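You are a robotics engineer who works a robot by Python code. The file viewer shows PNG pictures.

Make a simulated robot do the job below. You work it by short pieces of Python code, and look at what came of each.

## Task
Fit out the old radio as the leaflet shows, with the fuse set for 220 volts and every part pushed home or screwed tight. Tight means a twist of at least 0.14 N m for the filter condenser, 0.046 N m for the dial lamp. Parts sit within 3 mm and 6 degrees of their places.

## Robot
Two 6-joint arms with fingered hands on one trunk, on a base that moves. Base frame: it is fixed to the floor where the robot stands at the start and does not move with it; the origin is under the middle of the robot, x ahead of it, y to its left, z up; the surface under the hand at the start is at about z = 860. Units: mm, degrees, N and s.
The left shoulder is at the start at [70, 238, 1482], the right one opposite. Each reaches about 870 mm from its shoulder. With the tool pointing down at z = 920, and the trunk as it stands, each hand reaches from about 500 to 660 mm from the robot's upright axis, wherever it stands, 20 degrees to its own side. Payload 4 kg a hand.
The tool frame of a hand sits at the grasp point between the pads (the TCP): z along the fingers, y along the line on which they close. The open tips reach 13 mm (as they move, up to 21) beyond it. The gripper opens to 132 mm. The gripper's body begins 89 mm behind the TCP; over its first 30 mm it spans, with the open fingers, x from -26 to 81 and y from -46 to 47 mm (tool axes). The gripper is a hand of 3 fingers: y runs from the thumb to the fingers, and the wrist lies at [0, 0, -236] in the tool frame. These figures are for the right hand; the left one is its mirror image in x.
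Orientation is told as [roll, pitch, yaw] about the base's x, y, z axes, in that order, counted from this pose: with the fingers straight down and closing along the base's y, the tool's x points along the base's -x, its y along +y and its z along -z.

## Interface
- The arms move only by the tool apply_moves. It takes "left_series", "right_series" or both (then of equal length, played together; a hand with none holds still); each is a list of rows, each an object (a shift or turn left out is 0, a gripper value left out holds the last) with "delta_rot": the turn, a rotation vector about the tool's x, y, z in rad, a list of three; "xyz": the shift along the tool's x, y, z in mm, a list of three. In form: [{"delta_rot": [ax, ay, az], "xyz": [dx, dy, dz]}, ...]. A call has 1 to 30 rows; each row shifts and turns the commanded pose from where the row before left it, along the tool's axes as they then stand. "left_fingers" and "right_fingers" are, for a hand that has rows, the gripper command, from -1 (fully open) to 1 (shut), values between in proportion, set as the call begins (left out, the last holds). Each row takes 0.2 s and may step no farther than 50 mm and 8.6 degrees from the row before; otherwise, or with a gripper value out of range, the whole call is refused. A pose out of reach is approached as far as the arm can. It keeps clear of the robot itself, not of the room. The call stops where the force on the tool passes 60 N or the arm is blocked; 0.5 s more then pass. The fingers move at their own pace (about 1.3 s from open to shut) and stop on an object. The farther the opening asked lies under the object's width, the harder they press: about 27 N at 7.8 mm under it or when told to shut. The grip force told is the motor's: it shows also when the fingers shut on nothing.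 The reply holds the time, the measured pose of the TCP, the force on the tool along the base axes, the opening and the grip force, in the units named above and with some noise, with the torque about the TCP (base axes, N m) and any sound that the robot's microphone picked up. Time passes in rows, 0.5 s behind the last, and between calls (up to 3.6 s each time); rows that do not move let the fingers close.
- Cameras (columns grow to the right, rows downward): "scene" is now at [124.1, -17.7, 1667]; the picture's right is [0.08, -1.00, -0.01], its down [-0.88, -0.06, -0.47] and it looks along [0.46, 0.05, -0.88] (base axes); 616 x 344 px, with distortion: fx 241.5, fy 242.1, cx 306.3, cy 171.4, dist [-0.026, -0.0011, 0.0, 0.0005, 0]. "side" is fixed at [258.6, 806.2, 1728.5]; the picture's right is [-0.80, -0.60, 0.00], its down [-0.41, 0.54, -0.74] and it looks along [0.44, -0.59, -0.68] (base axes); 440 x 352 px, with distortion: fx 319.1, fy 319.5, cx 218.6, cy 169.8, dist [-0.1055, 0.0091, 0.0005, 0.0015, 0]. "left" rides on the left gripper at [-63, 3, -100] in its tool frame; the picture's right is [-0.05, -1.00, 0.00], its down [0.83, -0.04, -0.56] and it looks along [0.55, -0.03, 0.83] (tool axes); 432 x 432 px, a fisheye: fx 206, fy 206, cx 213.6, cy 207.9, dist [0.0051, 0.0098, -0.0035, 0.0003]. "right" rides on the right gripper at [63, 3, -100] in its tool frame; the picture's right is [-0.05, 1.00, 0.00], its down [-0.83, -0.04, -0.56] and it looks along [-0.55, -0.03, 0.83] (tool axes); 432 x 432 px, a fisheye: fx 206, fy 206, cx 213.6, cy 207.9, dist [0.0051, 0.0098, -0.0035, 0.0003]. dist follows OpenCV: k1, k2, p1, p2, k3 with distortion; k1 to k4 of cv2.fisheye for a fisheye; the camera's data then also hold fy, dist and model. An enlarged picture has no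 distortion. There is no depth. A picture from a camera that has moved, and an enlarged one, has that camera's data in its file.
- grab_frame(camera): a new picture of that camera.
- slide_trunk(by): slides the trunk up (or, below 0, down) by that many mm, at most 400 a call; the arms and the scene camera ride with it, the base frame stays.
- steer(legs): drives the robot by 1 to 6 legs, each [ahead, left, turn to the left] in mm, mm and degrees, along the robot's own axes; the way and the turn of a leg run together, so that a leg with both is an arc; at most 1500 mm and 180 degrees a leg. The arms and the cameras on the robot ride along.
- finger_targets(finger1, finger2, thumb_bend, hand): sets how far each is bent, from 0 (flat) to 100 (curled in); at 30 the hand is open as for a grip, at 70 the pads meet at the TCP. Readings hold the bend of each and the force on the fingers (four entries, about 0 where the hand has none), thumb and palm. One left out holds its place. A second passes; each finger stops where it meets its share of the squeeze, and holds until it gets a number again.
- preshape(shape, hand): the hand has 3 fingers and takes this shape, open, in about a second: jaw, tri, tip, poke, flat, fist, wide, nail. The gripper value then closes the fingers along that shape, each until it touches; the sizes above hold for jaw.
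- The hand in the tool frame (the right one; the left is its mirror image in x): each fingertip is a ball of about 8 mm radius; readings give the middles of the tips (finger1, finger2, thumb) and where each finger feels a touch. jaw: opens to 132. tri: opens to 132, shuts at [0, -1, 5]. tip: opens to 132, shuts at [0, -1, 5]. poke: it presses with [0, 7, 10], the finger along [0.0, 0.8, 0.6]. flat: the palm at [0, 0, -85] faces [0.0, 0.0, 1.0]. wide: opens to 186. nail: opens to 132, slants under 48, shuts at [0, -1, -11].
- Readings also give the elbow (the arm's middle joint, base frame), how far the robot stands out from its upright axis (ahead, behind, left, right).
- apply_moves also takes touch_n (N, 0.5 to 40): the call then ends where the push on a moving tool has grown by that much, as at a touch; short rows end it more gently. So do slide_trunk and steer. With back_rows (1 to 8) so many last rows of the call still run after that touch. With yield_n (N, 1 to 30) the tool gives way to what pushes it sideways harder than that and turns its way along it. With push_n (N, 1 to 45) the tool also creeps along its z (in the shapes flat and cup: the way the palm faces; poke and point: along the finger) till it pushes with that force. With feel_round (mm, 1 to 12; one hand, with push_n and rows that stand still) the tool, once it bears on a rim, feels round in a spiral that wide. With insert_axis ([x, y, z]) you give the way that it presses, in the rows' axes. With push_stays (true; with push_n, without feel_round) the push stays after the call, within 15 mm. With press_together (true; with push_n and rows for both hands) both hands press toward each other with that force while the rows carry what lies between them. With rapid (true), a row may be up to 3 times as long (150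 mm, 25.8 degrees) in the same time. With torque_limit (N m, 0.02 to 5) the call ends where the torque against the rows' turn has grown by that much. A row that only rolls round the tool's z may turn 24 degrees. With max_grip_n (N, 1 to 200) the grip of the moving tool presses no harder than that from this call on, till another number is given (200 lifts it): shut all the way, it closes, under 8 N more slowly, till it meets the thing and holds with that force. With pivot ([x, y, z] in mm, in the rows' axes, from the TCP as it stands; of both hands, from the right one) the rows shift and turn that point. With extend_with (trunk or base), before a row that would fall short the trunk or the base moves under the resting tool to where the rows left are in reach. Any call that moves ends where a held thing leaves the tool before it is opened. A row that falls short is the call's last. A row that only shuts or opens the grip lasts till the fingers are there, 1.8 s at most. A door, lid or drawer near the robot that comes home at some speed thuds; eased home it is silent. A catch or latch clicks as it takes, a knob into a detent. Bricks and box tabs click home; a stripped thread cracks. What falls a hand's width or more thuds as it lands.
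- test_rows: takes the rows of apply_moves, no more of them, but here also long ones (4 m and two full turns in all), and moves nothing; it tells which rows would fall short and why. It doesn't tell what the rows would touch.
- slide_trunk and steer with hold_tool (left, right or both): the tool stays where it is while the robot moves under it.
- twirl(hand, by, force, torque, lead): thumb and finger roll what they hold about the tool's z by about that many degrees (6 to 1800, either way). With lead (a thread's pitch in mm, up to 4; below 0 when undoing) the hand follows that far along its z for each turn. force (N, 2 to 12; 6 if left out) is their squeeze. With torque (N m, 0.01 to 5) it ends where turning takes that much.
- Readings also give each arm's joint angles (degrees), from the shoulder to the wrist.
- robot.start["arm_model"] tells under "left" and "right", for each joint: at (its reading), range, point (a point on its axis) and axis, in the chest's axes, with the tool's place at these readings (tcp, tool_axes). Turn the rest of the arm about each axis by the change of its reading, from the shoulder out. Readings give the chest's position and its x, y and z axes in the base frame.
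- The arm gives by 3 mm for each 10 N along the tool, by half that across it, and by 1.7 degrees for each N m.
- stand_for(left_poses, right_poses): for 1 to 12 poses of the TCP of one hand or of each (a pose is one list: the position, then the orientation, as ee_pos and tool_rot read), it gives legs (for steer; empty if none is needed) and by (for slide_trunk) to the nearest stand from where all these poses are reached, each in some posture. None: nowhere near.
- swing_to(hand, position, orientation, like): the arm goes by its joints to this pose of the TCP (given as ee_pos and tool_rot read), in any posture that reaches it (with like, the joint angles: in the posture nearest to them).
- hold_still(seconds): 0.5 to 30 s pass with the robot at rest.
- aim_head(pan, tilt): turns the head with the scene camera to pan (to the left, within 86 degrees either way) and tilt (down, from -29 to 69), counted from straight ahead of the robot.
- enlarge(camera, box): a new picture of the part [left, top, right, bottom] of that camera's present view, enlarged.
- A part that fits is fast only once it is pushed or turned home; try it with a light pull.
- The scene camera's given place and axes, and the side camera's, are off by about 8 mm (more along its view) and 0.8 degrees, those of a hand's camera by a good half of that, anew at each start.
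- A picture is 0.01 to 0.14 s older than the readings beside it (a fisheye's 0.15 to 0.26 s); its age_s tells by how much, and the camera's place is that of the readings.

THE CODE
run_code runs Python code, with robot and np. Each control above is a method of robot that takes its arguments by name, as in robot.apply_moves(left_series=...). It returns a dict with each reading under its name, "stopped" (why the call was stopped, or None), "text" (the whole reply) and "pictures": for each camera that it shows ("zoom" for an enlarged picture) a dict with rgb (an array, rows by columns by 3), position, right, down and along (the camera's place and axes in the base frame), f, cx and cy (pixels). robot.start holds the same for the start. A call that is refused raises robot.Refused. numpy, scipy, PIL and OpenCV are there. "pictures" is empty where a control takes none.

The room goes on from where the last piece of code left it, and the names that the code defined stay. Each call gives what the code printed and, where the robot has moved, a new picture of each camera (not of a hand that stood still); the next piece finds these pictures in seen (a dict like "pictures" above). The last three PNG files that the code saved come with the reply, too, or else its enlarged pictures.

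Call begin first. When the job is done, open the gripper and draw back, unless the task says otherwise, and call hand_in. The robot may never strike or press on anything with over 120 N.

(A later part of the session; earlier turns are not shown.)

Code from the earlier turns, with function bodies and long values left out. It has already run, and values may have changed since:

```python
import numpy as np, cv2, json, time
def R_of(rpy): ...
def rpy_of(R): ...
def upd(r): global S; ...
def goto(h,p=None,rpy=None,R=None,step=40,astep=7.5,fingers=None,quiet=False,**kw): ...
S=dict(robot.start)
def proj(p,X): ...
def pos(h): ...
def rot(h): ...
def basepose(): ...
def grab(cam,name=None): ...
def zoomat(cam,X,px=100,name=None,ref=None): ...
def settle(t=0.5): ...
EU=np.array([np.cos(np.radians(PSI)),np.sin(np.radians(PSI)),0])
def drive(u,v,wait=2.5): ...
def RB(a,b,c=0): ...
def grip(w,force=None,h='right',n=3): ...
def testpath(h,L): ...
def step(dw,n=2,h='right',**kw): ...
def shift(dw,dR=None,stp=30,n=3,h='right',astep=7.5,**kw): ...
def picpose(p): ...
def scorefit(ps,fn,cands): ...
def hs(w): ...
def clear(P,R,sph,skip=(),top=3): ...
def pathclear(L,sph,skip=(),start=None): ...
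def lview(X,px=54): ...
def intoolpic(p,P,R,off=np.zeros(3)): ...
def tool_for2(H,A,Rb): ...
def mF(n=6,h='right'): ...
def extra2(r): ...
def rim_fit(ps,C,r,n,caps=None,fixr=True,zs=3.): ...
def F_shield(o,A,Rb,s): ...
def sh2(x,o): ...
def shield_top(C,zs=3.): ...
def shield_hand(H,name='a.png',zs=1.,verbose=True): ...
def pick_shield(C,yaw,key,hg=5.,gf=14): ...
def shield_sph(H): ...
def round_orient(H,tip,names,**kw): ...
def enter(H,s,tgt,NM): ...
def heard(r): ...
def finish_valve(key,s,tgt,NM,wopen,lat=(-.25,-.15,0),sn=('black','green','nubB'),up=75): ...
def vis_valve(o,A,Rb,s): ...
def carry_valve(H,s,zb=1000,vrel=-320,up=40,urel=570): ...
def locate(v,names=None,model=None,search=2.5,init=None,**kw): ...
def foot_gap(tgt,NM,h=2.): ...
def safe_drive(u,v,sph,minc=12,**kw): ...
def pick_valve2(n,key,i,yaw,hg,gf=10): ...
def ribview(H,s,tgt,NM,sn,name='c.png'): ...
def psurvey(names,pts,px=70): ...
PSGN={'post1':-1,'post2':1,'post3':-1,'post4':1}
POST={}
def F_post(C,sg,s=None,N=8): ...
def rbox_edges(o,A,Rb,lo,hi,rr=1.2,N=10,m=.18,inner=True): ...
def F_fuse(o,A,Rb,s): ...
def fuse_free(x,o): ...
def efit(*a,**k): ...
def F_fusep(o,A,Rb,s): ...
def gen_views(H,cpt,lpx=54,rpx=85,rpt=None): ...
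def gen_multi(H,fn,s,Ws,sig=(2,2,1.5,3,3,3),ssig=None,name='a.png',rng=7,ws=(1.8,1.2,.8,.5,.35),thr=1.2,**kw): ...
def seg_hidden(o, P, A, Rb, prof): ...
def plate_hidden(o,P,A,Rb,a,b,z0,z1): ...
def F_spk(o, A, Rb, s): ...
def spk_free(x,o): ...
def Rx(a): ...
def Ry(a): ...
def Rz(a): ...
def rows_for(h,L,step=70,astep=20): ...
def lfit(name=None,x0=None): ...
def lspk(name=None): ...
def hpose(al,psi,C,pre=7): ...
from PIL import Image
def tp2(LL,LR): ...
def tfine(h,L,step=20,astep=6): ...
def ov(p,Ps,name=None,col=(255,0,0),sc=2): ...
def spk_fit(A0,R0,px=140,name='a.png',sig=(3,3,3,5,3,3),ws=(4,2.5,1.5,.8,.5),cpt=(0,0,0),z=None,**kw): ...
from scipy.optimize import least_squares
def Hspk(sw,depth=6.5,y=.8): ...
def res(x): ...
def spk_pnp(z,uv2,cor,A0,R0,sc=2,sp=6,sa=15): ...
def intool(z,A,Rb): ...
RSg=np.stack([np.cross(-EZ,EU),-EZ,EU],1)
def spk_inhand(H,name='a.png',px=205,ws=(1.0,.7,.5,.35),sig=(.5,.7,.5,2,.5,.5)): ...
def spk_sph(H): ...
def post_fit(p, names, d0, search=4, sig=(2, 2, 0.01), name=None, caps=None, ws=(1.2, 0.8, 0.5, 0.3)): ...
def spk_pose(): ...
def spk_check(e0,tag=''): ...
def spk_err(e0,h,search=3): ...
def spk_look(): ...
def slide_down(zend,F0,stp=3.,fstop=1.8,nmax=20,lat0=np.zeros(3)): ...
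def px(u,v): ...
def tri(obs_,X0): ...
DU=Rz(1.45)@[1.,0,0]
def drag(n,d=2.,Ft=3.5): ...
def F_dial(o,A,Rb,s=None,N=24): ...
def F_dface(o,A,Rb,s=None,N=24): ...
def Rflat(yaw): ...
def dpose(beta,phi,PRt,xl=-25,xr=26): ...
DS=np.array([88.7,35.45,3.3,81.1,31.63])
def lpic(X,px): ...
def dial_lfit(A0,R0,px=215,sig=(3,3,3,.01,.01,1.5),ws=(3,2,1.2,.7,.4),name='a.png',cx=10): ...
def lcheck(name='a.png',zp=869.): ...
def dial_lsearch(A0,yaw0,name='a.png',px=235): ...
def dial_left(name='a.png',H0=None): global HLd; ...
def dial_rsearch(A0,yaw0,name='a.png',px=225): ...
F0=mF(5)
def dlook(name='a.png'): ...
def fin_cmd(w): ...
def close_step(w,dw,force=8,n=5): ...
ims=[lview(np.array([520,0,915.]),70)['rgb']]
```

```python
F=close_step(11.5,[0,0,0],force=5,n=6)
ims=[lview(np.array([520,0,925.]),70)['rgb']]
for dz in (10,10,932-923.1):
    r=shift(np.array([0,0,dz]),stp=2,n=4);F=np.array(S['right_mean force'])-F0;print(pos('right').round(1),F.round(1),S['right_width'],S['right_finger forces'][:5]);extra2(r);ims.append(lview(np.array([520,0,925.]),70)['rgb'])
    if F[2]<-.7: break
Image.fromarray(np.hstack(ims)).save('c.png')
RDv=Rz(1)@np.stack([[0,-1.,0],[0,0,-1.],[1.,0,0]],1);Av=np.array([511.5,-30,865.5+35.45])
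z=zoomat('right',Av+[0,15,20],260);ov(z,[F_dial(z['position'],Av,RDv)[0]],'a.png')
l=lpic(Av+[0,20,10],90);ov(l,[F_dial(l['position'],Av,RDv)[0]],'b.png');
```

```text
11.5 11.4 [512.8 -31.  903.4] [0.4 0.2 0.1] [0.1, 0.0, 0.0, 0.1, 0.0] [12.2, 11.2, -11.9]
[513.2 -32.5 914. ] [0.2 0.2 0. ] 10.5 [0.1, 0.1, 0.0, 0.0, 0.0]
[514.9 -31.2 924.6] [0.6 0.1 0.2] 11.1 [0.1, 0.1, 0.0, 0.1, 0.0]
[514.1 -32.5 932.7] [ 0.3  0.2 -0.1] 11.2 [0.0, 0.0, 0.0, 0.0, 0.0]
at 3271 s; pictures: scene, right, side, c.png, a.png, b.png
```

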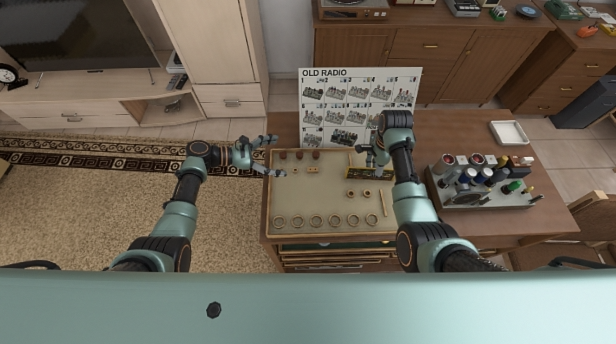

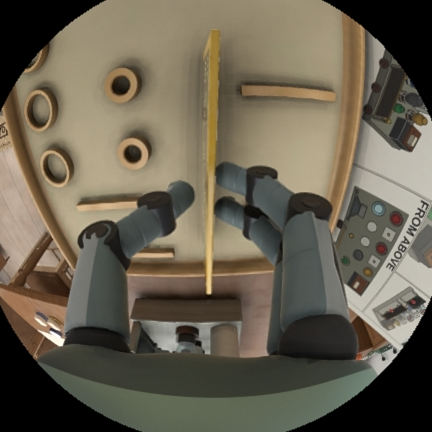

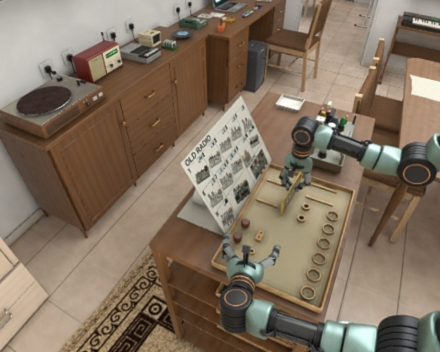

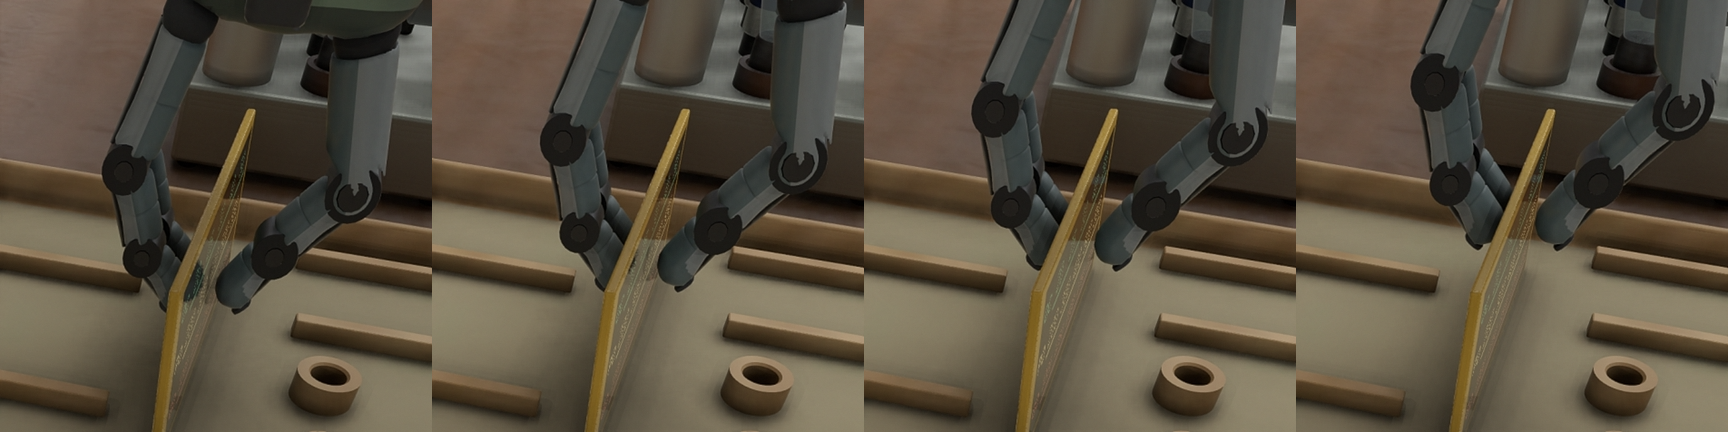

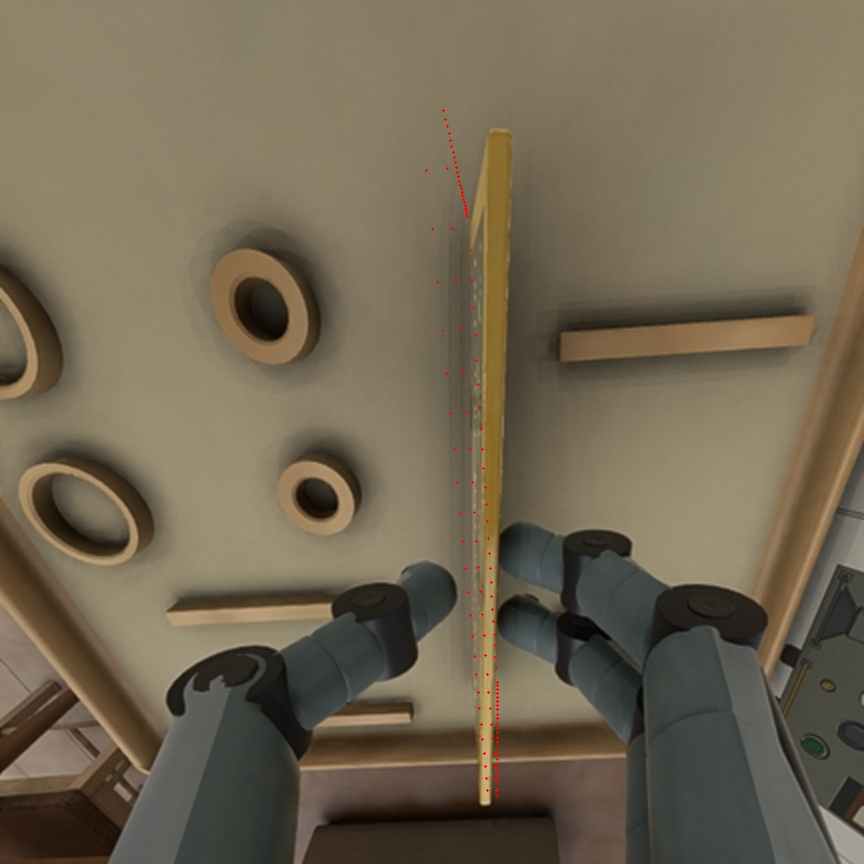

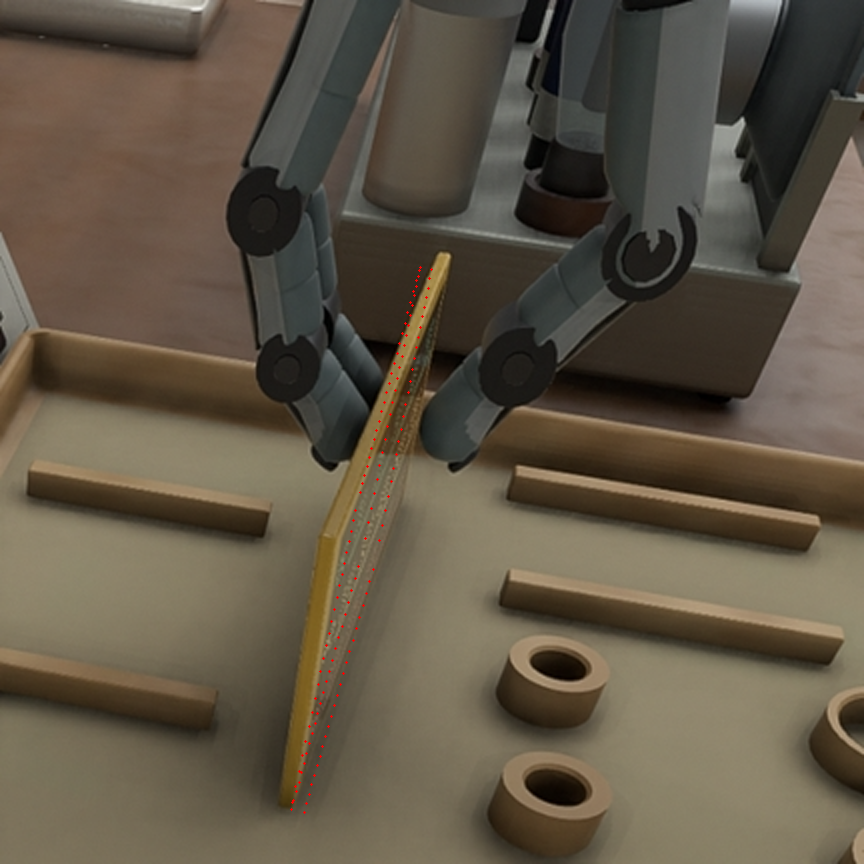

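```python
shift(np.array([1.2,0,-.5]),stp=1,n=3)
r=grip(None,5,n=12);print(S['right_width'],S['right_finger forces'],S['right_fingertips'],mF(4)-F0);extra2(r)
r=grip(None,20,n=10);print(S['right_width'],S['right_finger forces'],S['right_fingertips'],mF(4)-F0);extra2(r)
r=shift(np.array([0,0,8.]),stp=1.5,n=6);extra2(r);print(mF(6)-F0,S['right_width'])
r=shift(np.array([0,0,17.]),stp=3,n=6);extra2(r);print(mF(6)-F0,S['right_width'])
Rh=np.array([[-1,0,0],[0,0,1],[0,1,0.]]);HD=(np.array([0,.8,4.7])-Rh@[0,-35.45+9,1.65],Rh)
P,R=picpose(grab('right'));A,Rb=P+R@HD[0],R@HD[1]
zN=zoomat('right',A+Rb@[-88,0,0],70);zF=zoomat('right',A+Rb@[88,-10,0],50)
Image.fromarray(np.hstack([ov(zN,[F_dial(zN['position'],A,Rb)[0]]),ov(zF,[F_dial(zF['position'],A,Rb)[0]])])).save('a.png')
l=lpic(A+[0,20,0],90);ov(l,[F_dial(l['position'],A,Rb)[0]],'b.png');
```

```text
0.3 [3.1, 2.0, 0.0, 0.1, 5.2, 0.0] [[11.7, 9.1, 6.0], [-12.2, 7.8, 5.3], [0.6, -9.1, 4.1]] [0.13 0.43 0.27]
0.3 [9.4, 9.0, 0.0, 0.1, 18.5, 0.0] [[12.0, 7.7, 5.5], [-11.7, 7.2, 4.7], [-0.2, -8.4, 4.1]] [0.26 0.24 0.28]
[ 0.21 -0.06 -1.09] 0.3
[ 0.23  0.23 -0.9 ] 0.3
at 3287 s; pictures: scene, right, side, a.png, b.png
```

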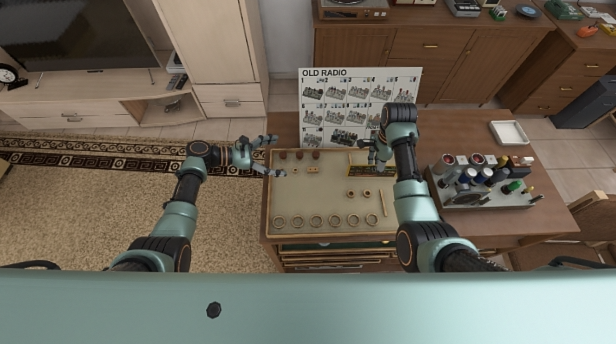

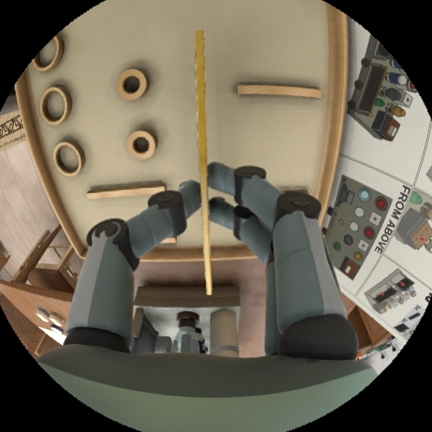

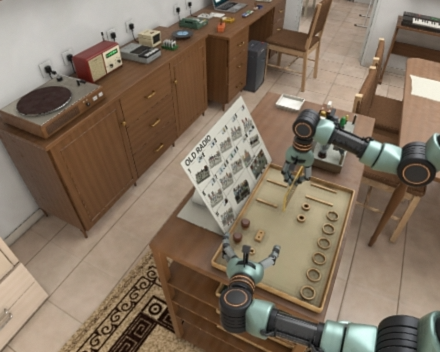

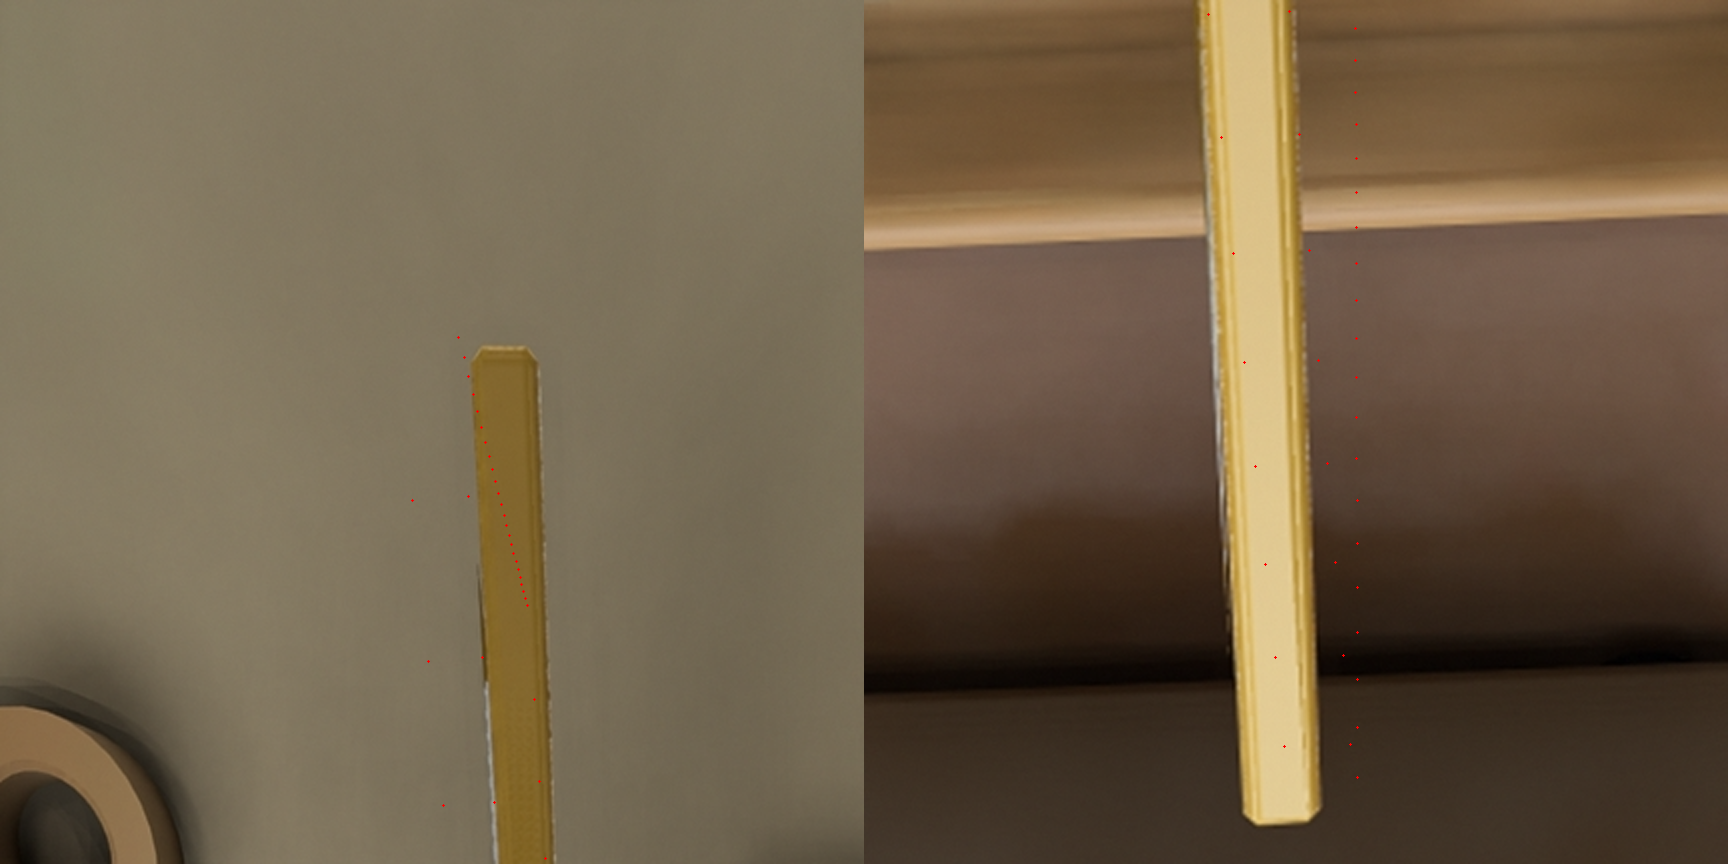

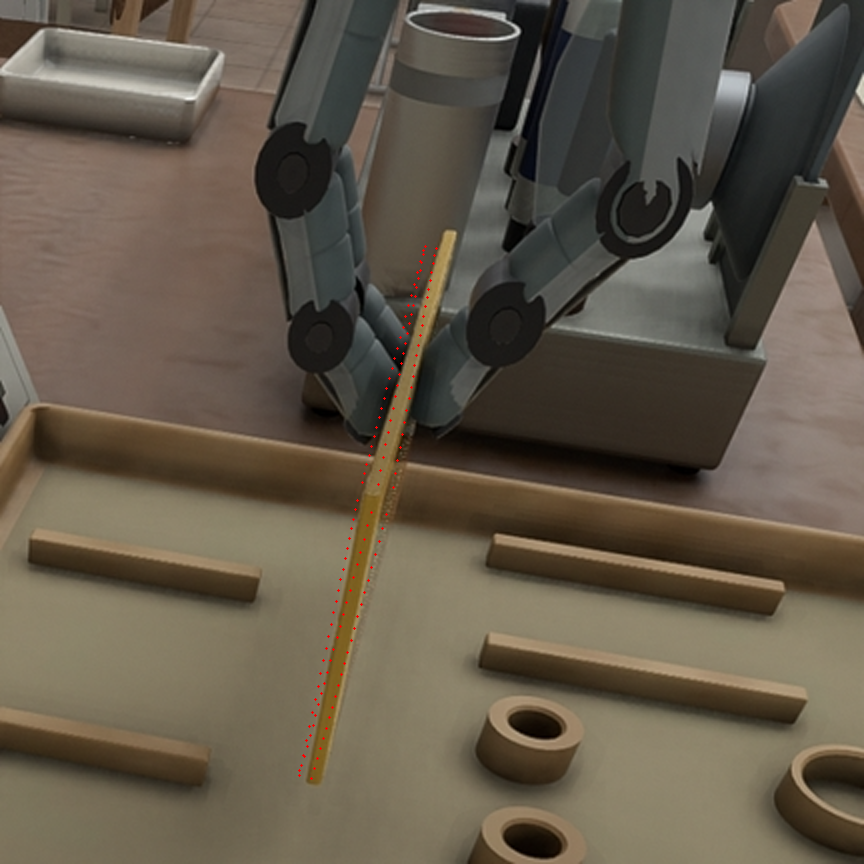

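```python
def dial_ends(zN,zF,uvN,uvF,H0,rho=0.):
    pN=intoolpic(zN,*picpose(zN));pF=intoolpic(zF,*picpose(zF))
    def pose(x): return H0[0]+x[:3],H0[1]@RB(x[4],x[3],rho)
    def res(x):
        A,Rb=pose(x);o=pN['position']
        return np.r_[proj(pN,(A+Rb@[-DS[0]+.15,-DS[1]+.3,1.65])[None])[0]-px(*uvN),proj(pF,(A+Rb@[DS[0]-.3,-DS[1]+.2,1.65])[None])[0]-px(*uvF),((Rb.T@(o-A))[2]-1.65-x[5]*0+.5)*5]
    s=least_squares(res,np.zeros(6));A,Rb=pose(s.x);print(s.x.round(2),s.fun.round(2),'cam in tool',pN['position'].round(2));return A,Rb
HD=dial_ends(zN,zF,(505.5,347),(418,823),HD);print(HD[0].round(2),(HD[1]*57.3).round(2))
P,R=picpose(zN);A,Rb=P+R@HD[0],R@HD[1]
Image.fromarray(np.hstack([ov(zN,[F_dial(zN['position'],A,Rb,N=60)[0]]),ov(zF,[F_dial(zF['position'],A,Rb,N=60)[0]])])).save('a.png')
# turn the face toward the left camera for a check
L=[(np.array([514,-32,985.]),R_of([0,0,-88.9])),(np.array([514,-32,985.]),R_of([0,0,-150]))];print(testpath('right',L))
goto('right',L[0][0],R=L[0][1],step=8);goto('right',L[1][0],R=L[1][1],astep=4);settle(.8)
P,R=pos('right'),rot('right');A,Rb=P+R@HD[0],R@HD[1];l=lpic(A,100)
c=scorefit([l],lambda c,o:F_dface(o,A+[c[0],0,c[1]],Rb),[np.array([i,j]) for i in np.arange(-7,7.1,1) for j in np.arange(-7,7.1,1)]);A=A+[c[0],0,c[1]]
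x=efit([l],lambda x,o:F_dface(o,A+x[:3],Rb@RB(*x[3:6])),[0]*6,[3,3,3,3,3,2],ws=(2.5,1.5,.8,.4),thr=1.2)
ov(l,[F_dface(l['position'],A+x[:3],Rb@RB(*x[3:6]))[0]],'b.png');print(c)
```

```text
[-0.75 -1.1   0.37  2.14 -3.55  0.  ] [ 0. -0.  0. -0.  0.] cam in tool [ 60.09   9.59 -99.2 ]
[-0.75 -1.95 31.52] [[-57.26   0.13  -2.14]
 [ -2.14  -3.54  57.15]
 [  0.    57.19   3.54]]
every row is in reach
right t 3288.1 pos [515.3 -32.4 984.7] rot [  0.1   0.2 -88.9] F [ 0.7 -0.4 -1.4] M [-0.03  0.03  0.  ] w 0.3 g 19.6 stop None
right t 3291.7 pos [514.8 -32.1 984.6] rot [   0.1   -0.4 -150.2] F [ 0.6  0.5 -2.1] M [ 0.    0.02 -0.01] w 0.3 g 20.1 stop None
efit [-0.    2.37  0.63  0.32 -0.3  -0.1 ]
[-3.  1.]
at 3293 s; pictures: scene, right, side, a.png, b.png
```

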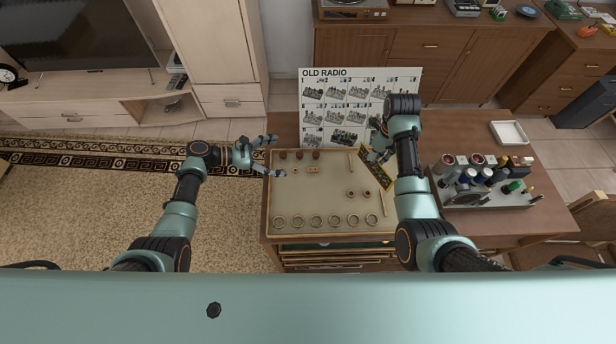

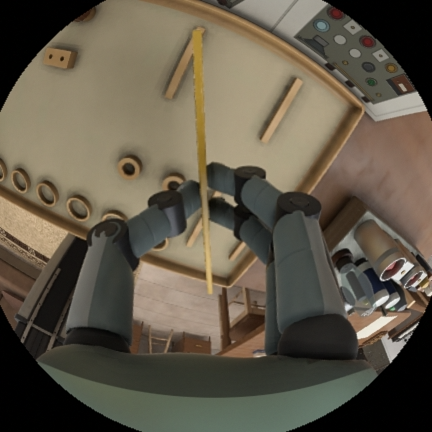

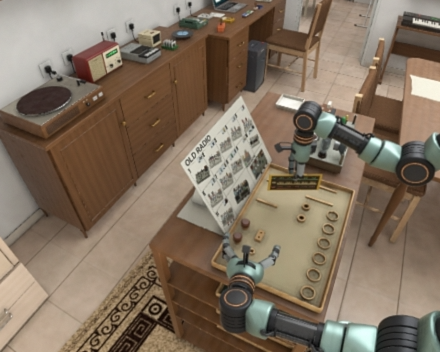

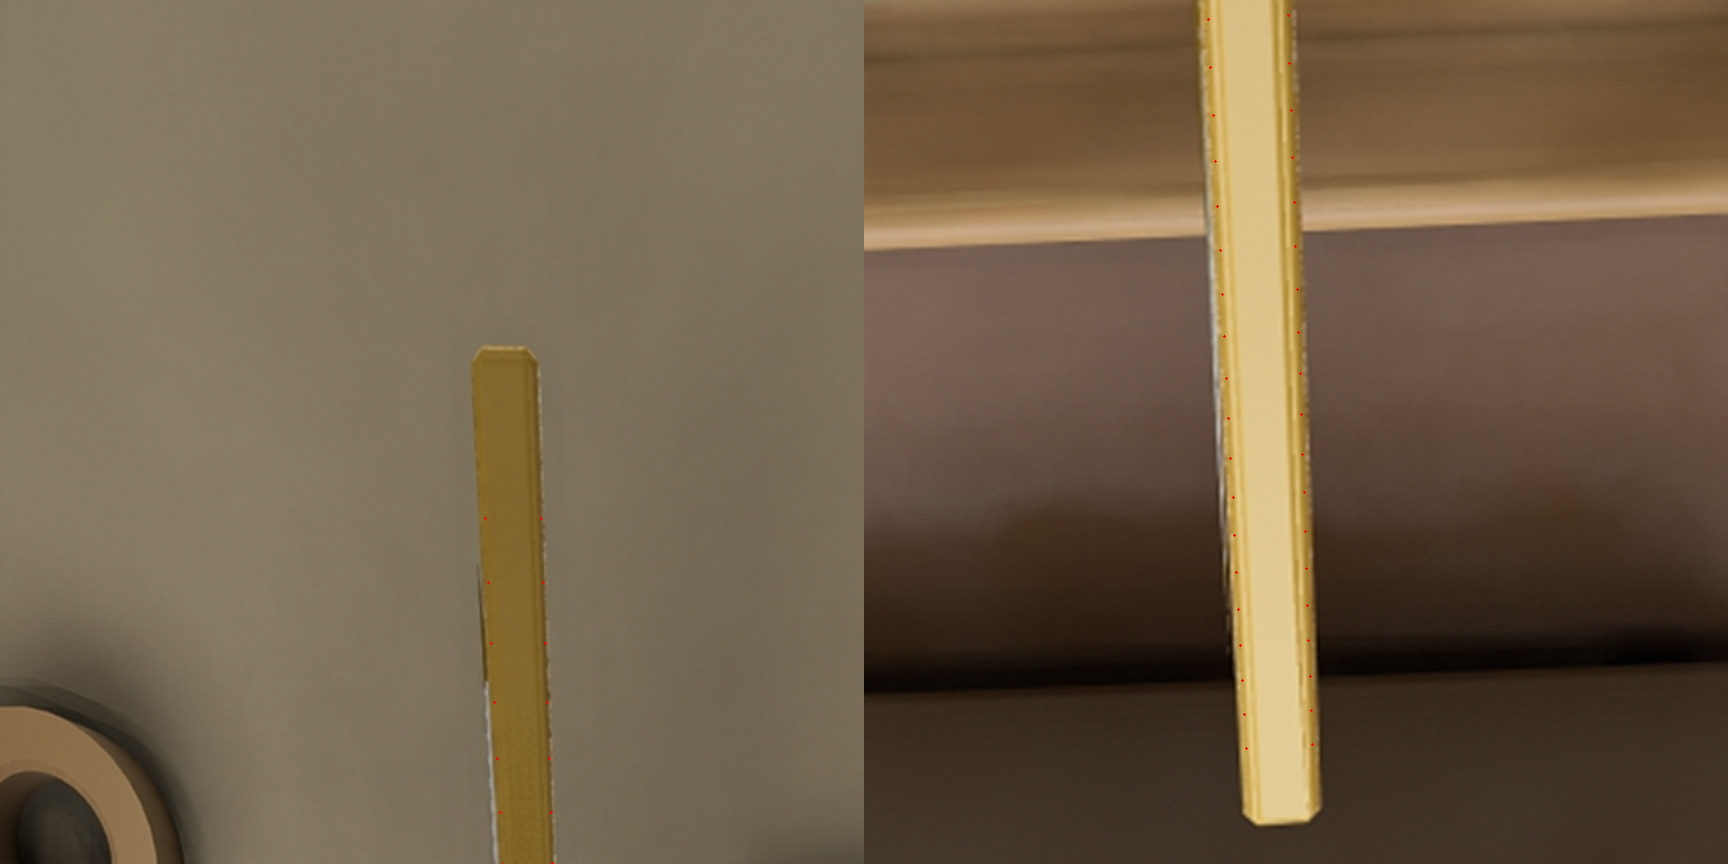

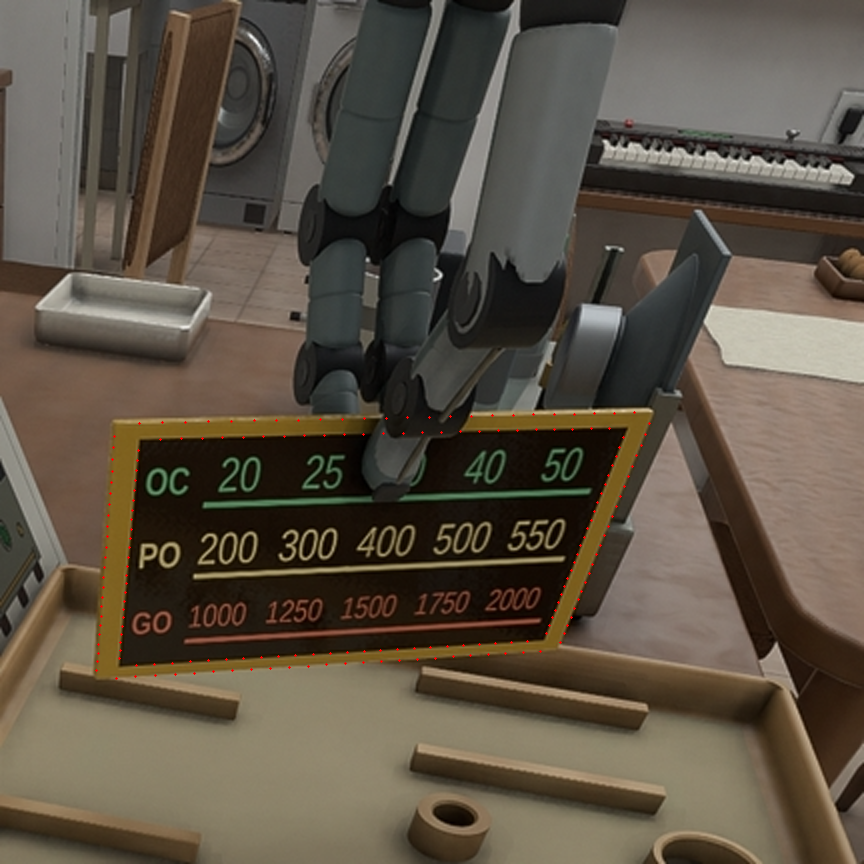

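```python
DS[2]=3.8
HD=(HD[0]-HD[1]@[0,0,.25],HD[1])
mid34=(POST['post3']+POST['post4'])/2;print(mid34,(POST['post3']-POST['post4'])@EU,np.linalg.norm(POST['post3']-POST['post4']))
Af=np.array([mid34[0],mid34[1],905+35.45])-EU*1.9;Pf,Rf=tool_for2(HD,Af,RSg);print(Pf,rpy_of(Rf))
r=upd(robot.slide_trunk(by=25));settle(.7)
b=basepose();B=np.array([b[0],b[1],0.])
L=[(B+[525,-245,1040],Rf),(B+[562,-245,1035],Rf),(B+[562,-245,968],Rf)];t_=testpath('right',L);print(t_)
RLo=Rz(22)@Rx(-72)@R_of([0,0,-90]);t2=testpath('left',[(B+[465,85,995],RLo)]);print(t2)
def dial_sph(H):
    L=np.array([[x,y,1.9,2.5] for x in np.linspace(-87,87,24) for y in np.linspace(-34,34,10)]);return np.c_[L[:,:3]@H[1].T+H[0],L[:,3]]
sph=np.vstack([hs(3),dial_sph(HD)]);print(clear(Pf,Rf,sph,top=8),clear(Pf,Rf,hs(14),top=4))
assert 'every' in t_ and 'every' in t2
goto('right',L[0][0],R=Rf,step=10,astep=4);goto('left',B+[465,85,995],R=RLo)
p=pos('right');p1=p+[-162-b[0],0,0];p2=p1+[0,-230-b[1],0];print(pathclear([(p1,Rf),(p2,Rf)],sph),p2)
```

```text
[ 400.63 -474.53  954.81] -0.08917530632735697 179.26988414532428
[ 398.93 -473.75  972.02] [  3.54  -0.13 -86.34]
every row is in reach
every row is in reach
[('post3', -6.4), ('post4', -6.4), ('chassis', -1.0), ('vn_green', 12.5), ('lampA', 19.4), ('v_green', 20.4), ('lampB', 23.5), ('post2', 23.9)] [('vn_green', 9.2), ('v_green', 17.0), ('vn_black', 21.7), ('v_black', 24.2)]
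right t 3297.7 pos [ 503.1  -46.5 1040.6] rot [  3.4  -0.1 -86.6] F [ 0.1  0.3 -0.6] M [-0.03  0.01 -0.01] w 0.3 g 20.0 stop None
left t 3299.4 pos [443.5 281.6 996.1] rot [ -0.6 -72.  -67.6] F [-0.1  0.4 -0.2] M [-0.01  0.01  0.02] w 119.7 g 0.0 stop None
[('spk', 22.6), ('spkmag', 25.3), ('post1', 27.4)] [ 363.48 -474.72 1040.7 ]
at 3299 s; pictures: scene, right, left, side
```

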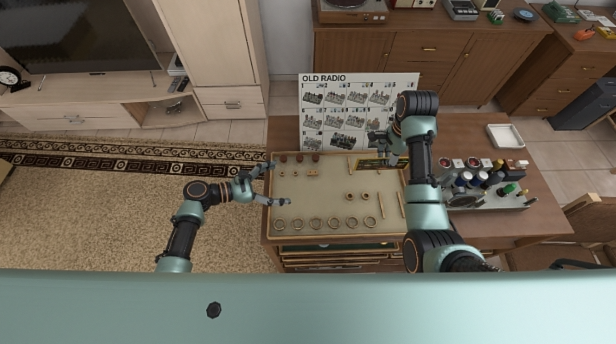

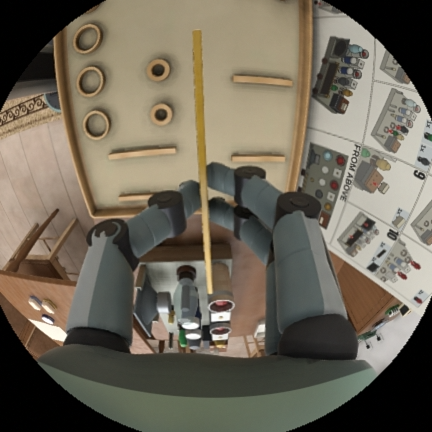

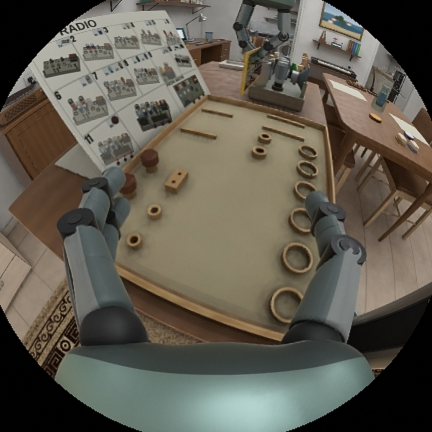

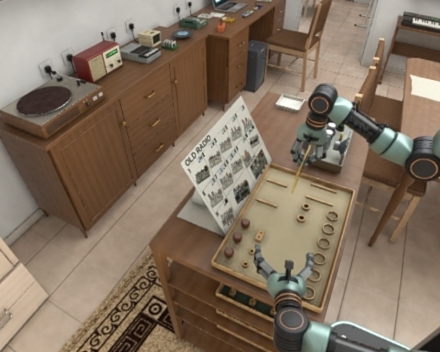

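```python
drive(-175,b[1]);p=pos('right');print(p,pathclear([(p+[0,-430,0],rot('right'))],sph))
drive(-175,-60);p=pos('right');print(p,S['right_width'])
assert p[0]<365
drive(-170,-232);b=basepose();B=np.array([b[0],b[1],0.]);print(pos('right'),pos('left'),S['right_width'])
z3=zoomat('right',POST['post3'],45);e3=post_fit(z3,['post3'],[0,0,0],search=6);print(e3)
z4=zoomat('right',POST['post4'],45);e4=post_fit(z4,['post4'],e3,search=4);print(e4)
Image.fromarray(np.hstack([ov(z3,[F_post(POST['post3']+e3,-1)[0]]),ov(z4,[F_post(POST['post4']+e4,1)[0]])])).save('a.png')
ov(lview(mid34+[0,30,20],70),[],'b.png');
```

```text
base [-180.45  197.72    0.2 ]
[ 352.67  -44.48 1040.6 ] [('spk', 33.0), ('post1', 35.5), ('spkmag', 35.6)]
base [-172.16  -67.56   -0.2 ]
[ 355.45 -310.87 1042.1 ] 0.3
base [-173.12 -227.29   -0.3 ]
[ 358.05 -473.14 1042.  ] [ 298.69 -141.6   997.  ] 0.3
[-0.84  0.57  0.  ]
[-4.65 -4.4   0.  ]
at 3313 s; pictures: scene, right, left, side, a.png, b.png
```

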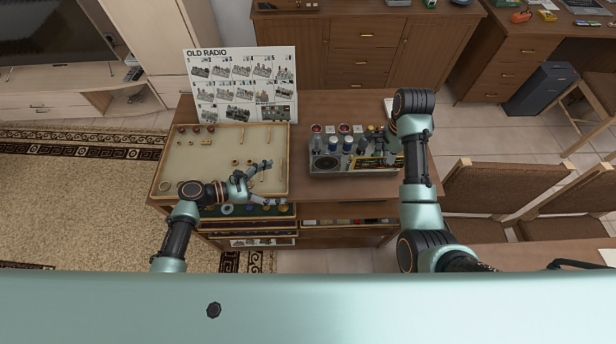

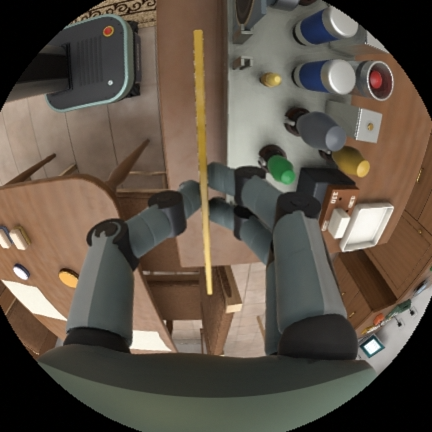

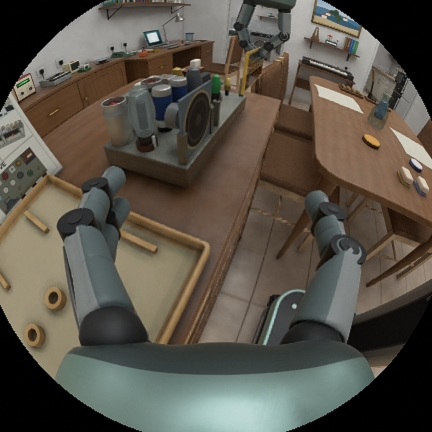

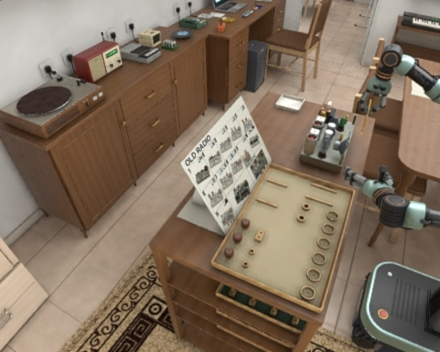

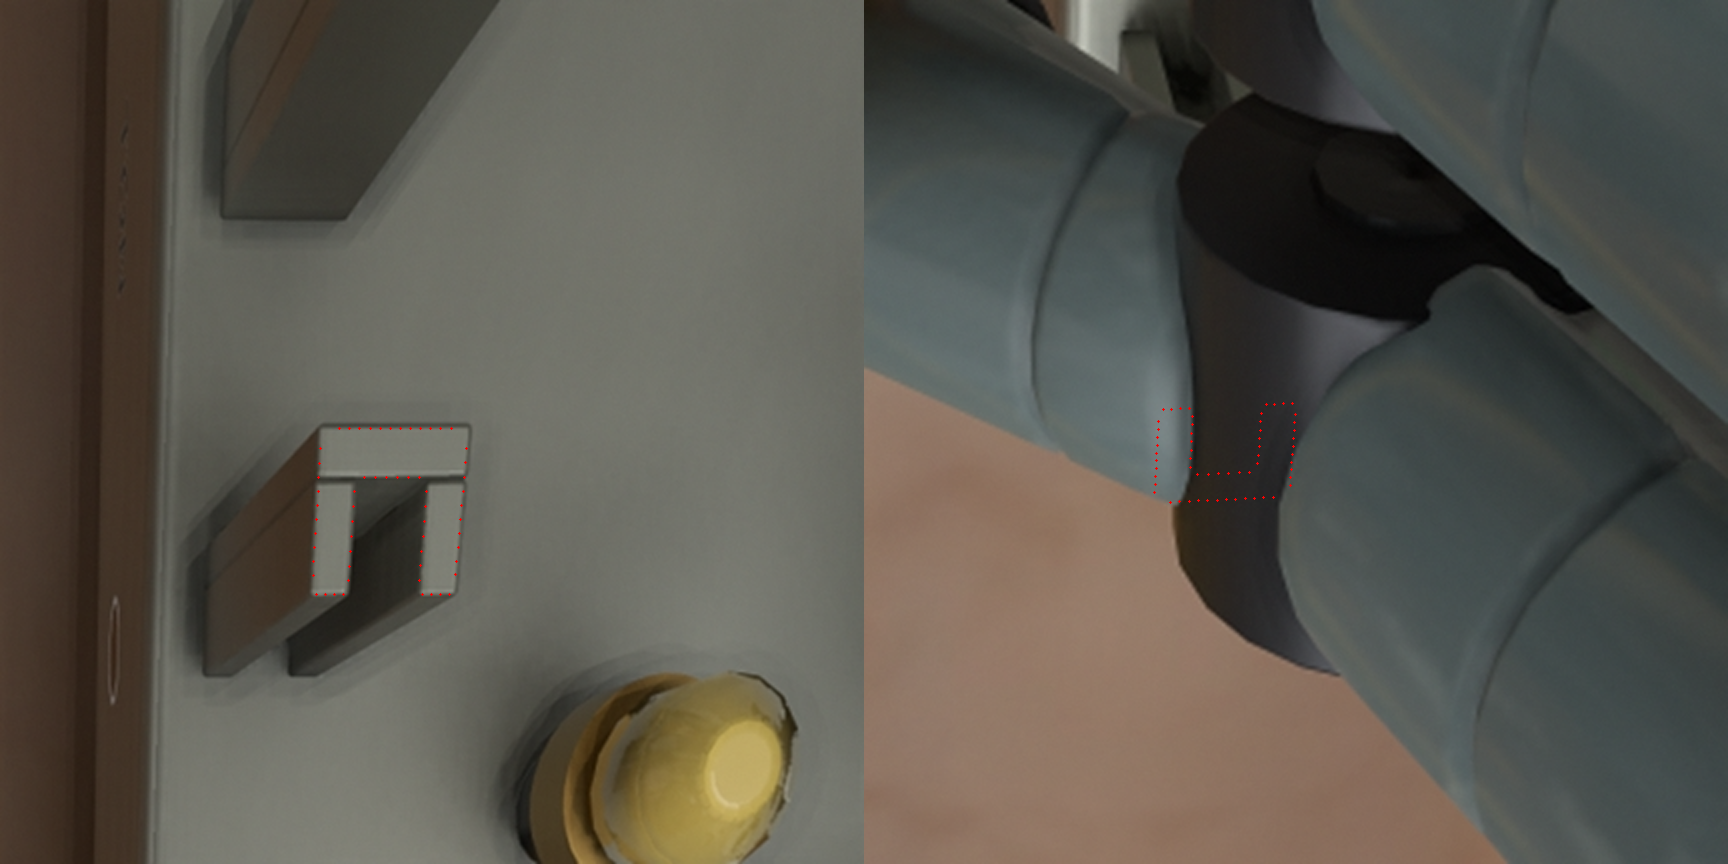

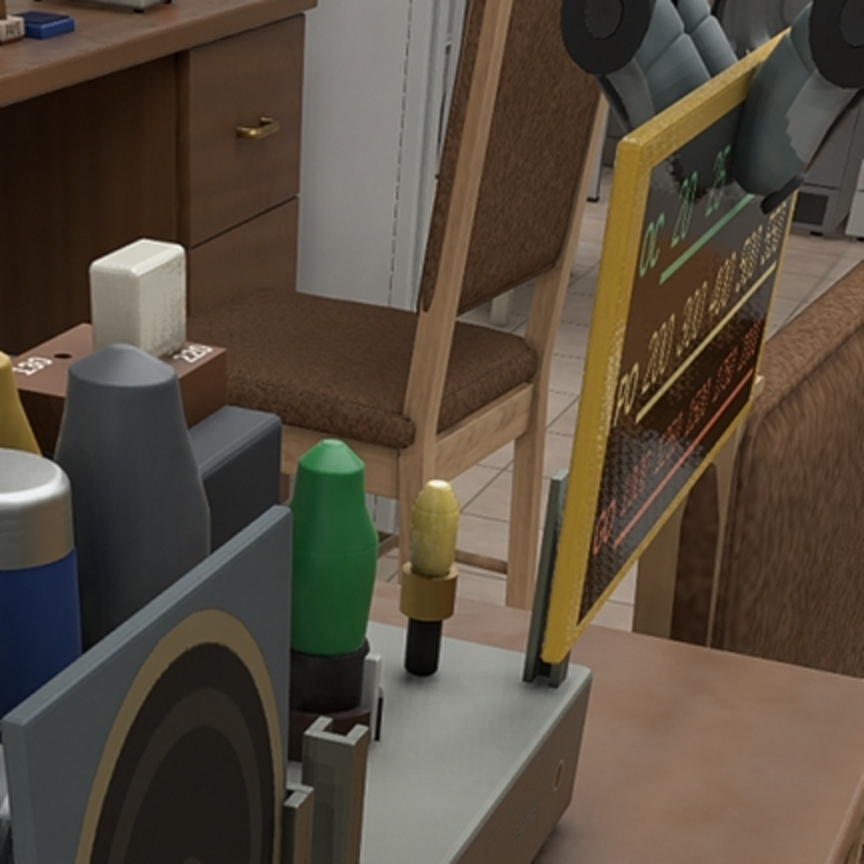

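```python
e=e3.copy()
P,R=picpose(grab('right'))
Ag=np.array([mid34[0],mid34[1],955+11+35.45])+e-EU*1.9;Pg,Rg=tool_for2(HD,Ag,RSg)
print(tfine('right',[(Pg,Rg),(Pg-[0,0,64],Rg)]))
shift(Pg-P,Rg@R.T,stp=3,n=6)
def dial_check(e,name='a.png',lname='b.png'):
    ims=[]
    for n in('post3','post4'):
        z=zoomat('right',POST[n]+e,45);P,R=picpose(z);A,Rb=P+R@HD[0],R@HD[1]
        ims.append(ov(z,[F_post(POST[n]+e,PSGN[n])[0],F_dial(z['position'],A,Rb,N=80)[0]]))
    Image.fromarray(np.hstack(ims)).save(name)
    l=lpic(mid34+[0,30,5],40);ov(l,[np.vstack([F_post(POST[n]+e,PSGN[n])[0] for n in('post3','post4')]),F_dial(l['position'],A,Rb)[0]],lname)
dial_check(e)
```

```text
every row is in reach
at 3318 s; pictures: scene, right, side, a.png, b.png
```

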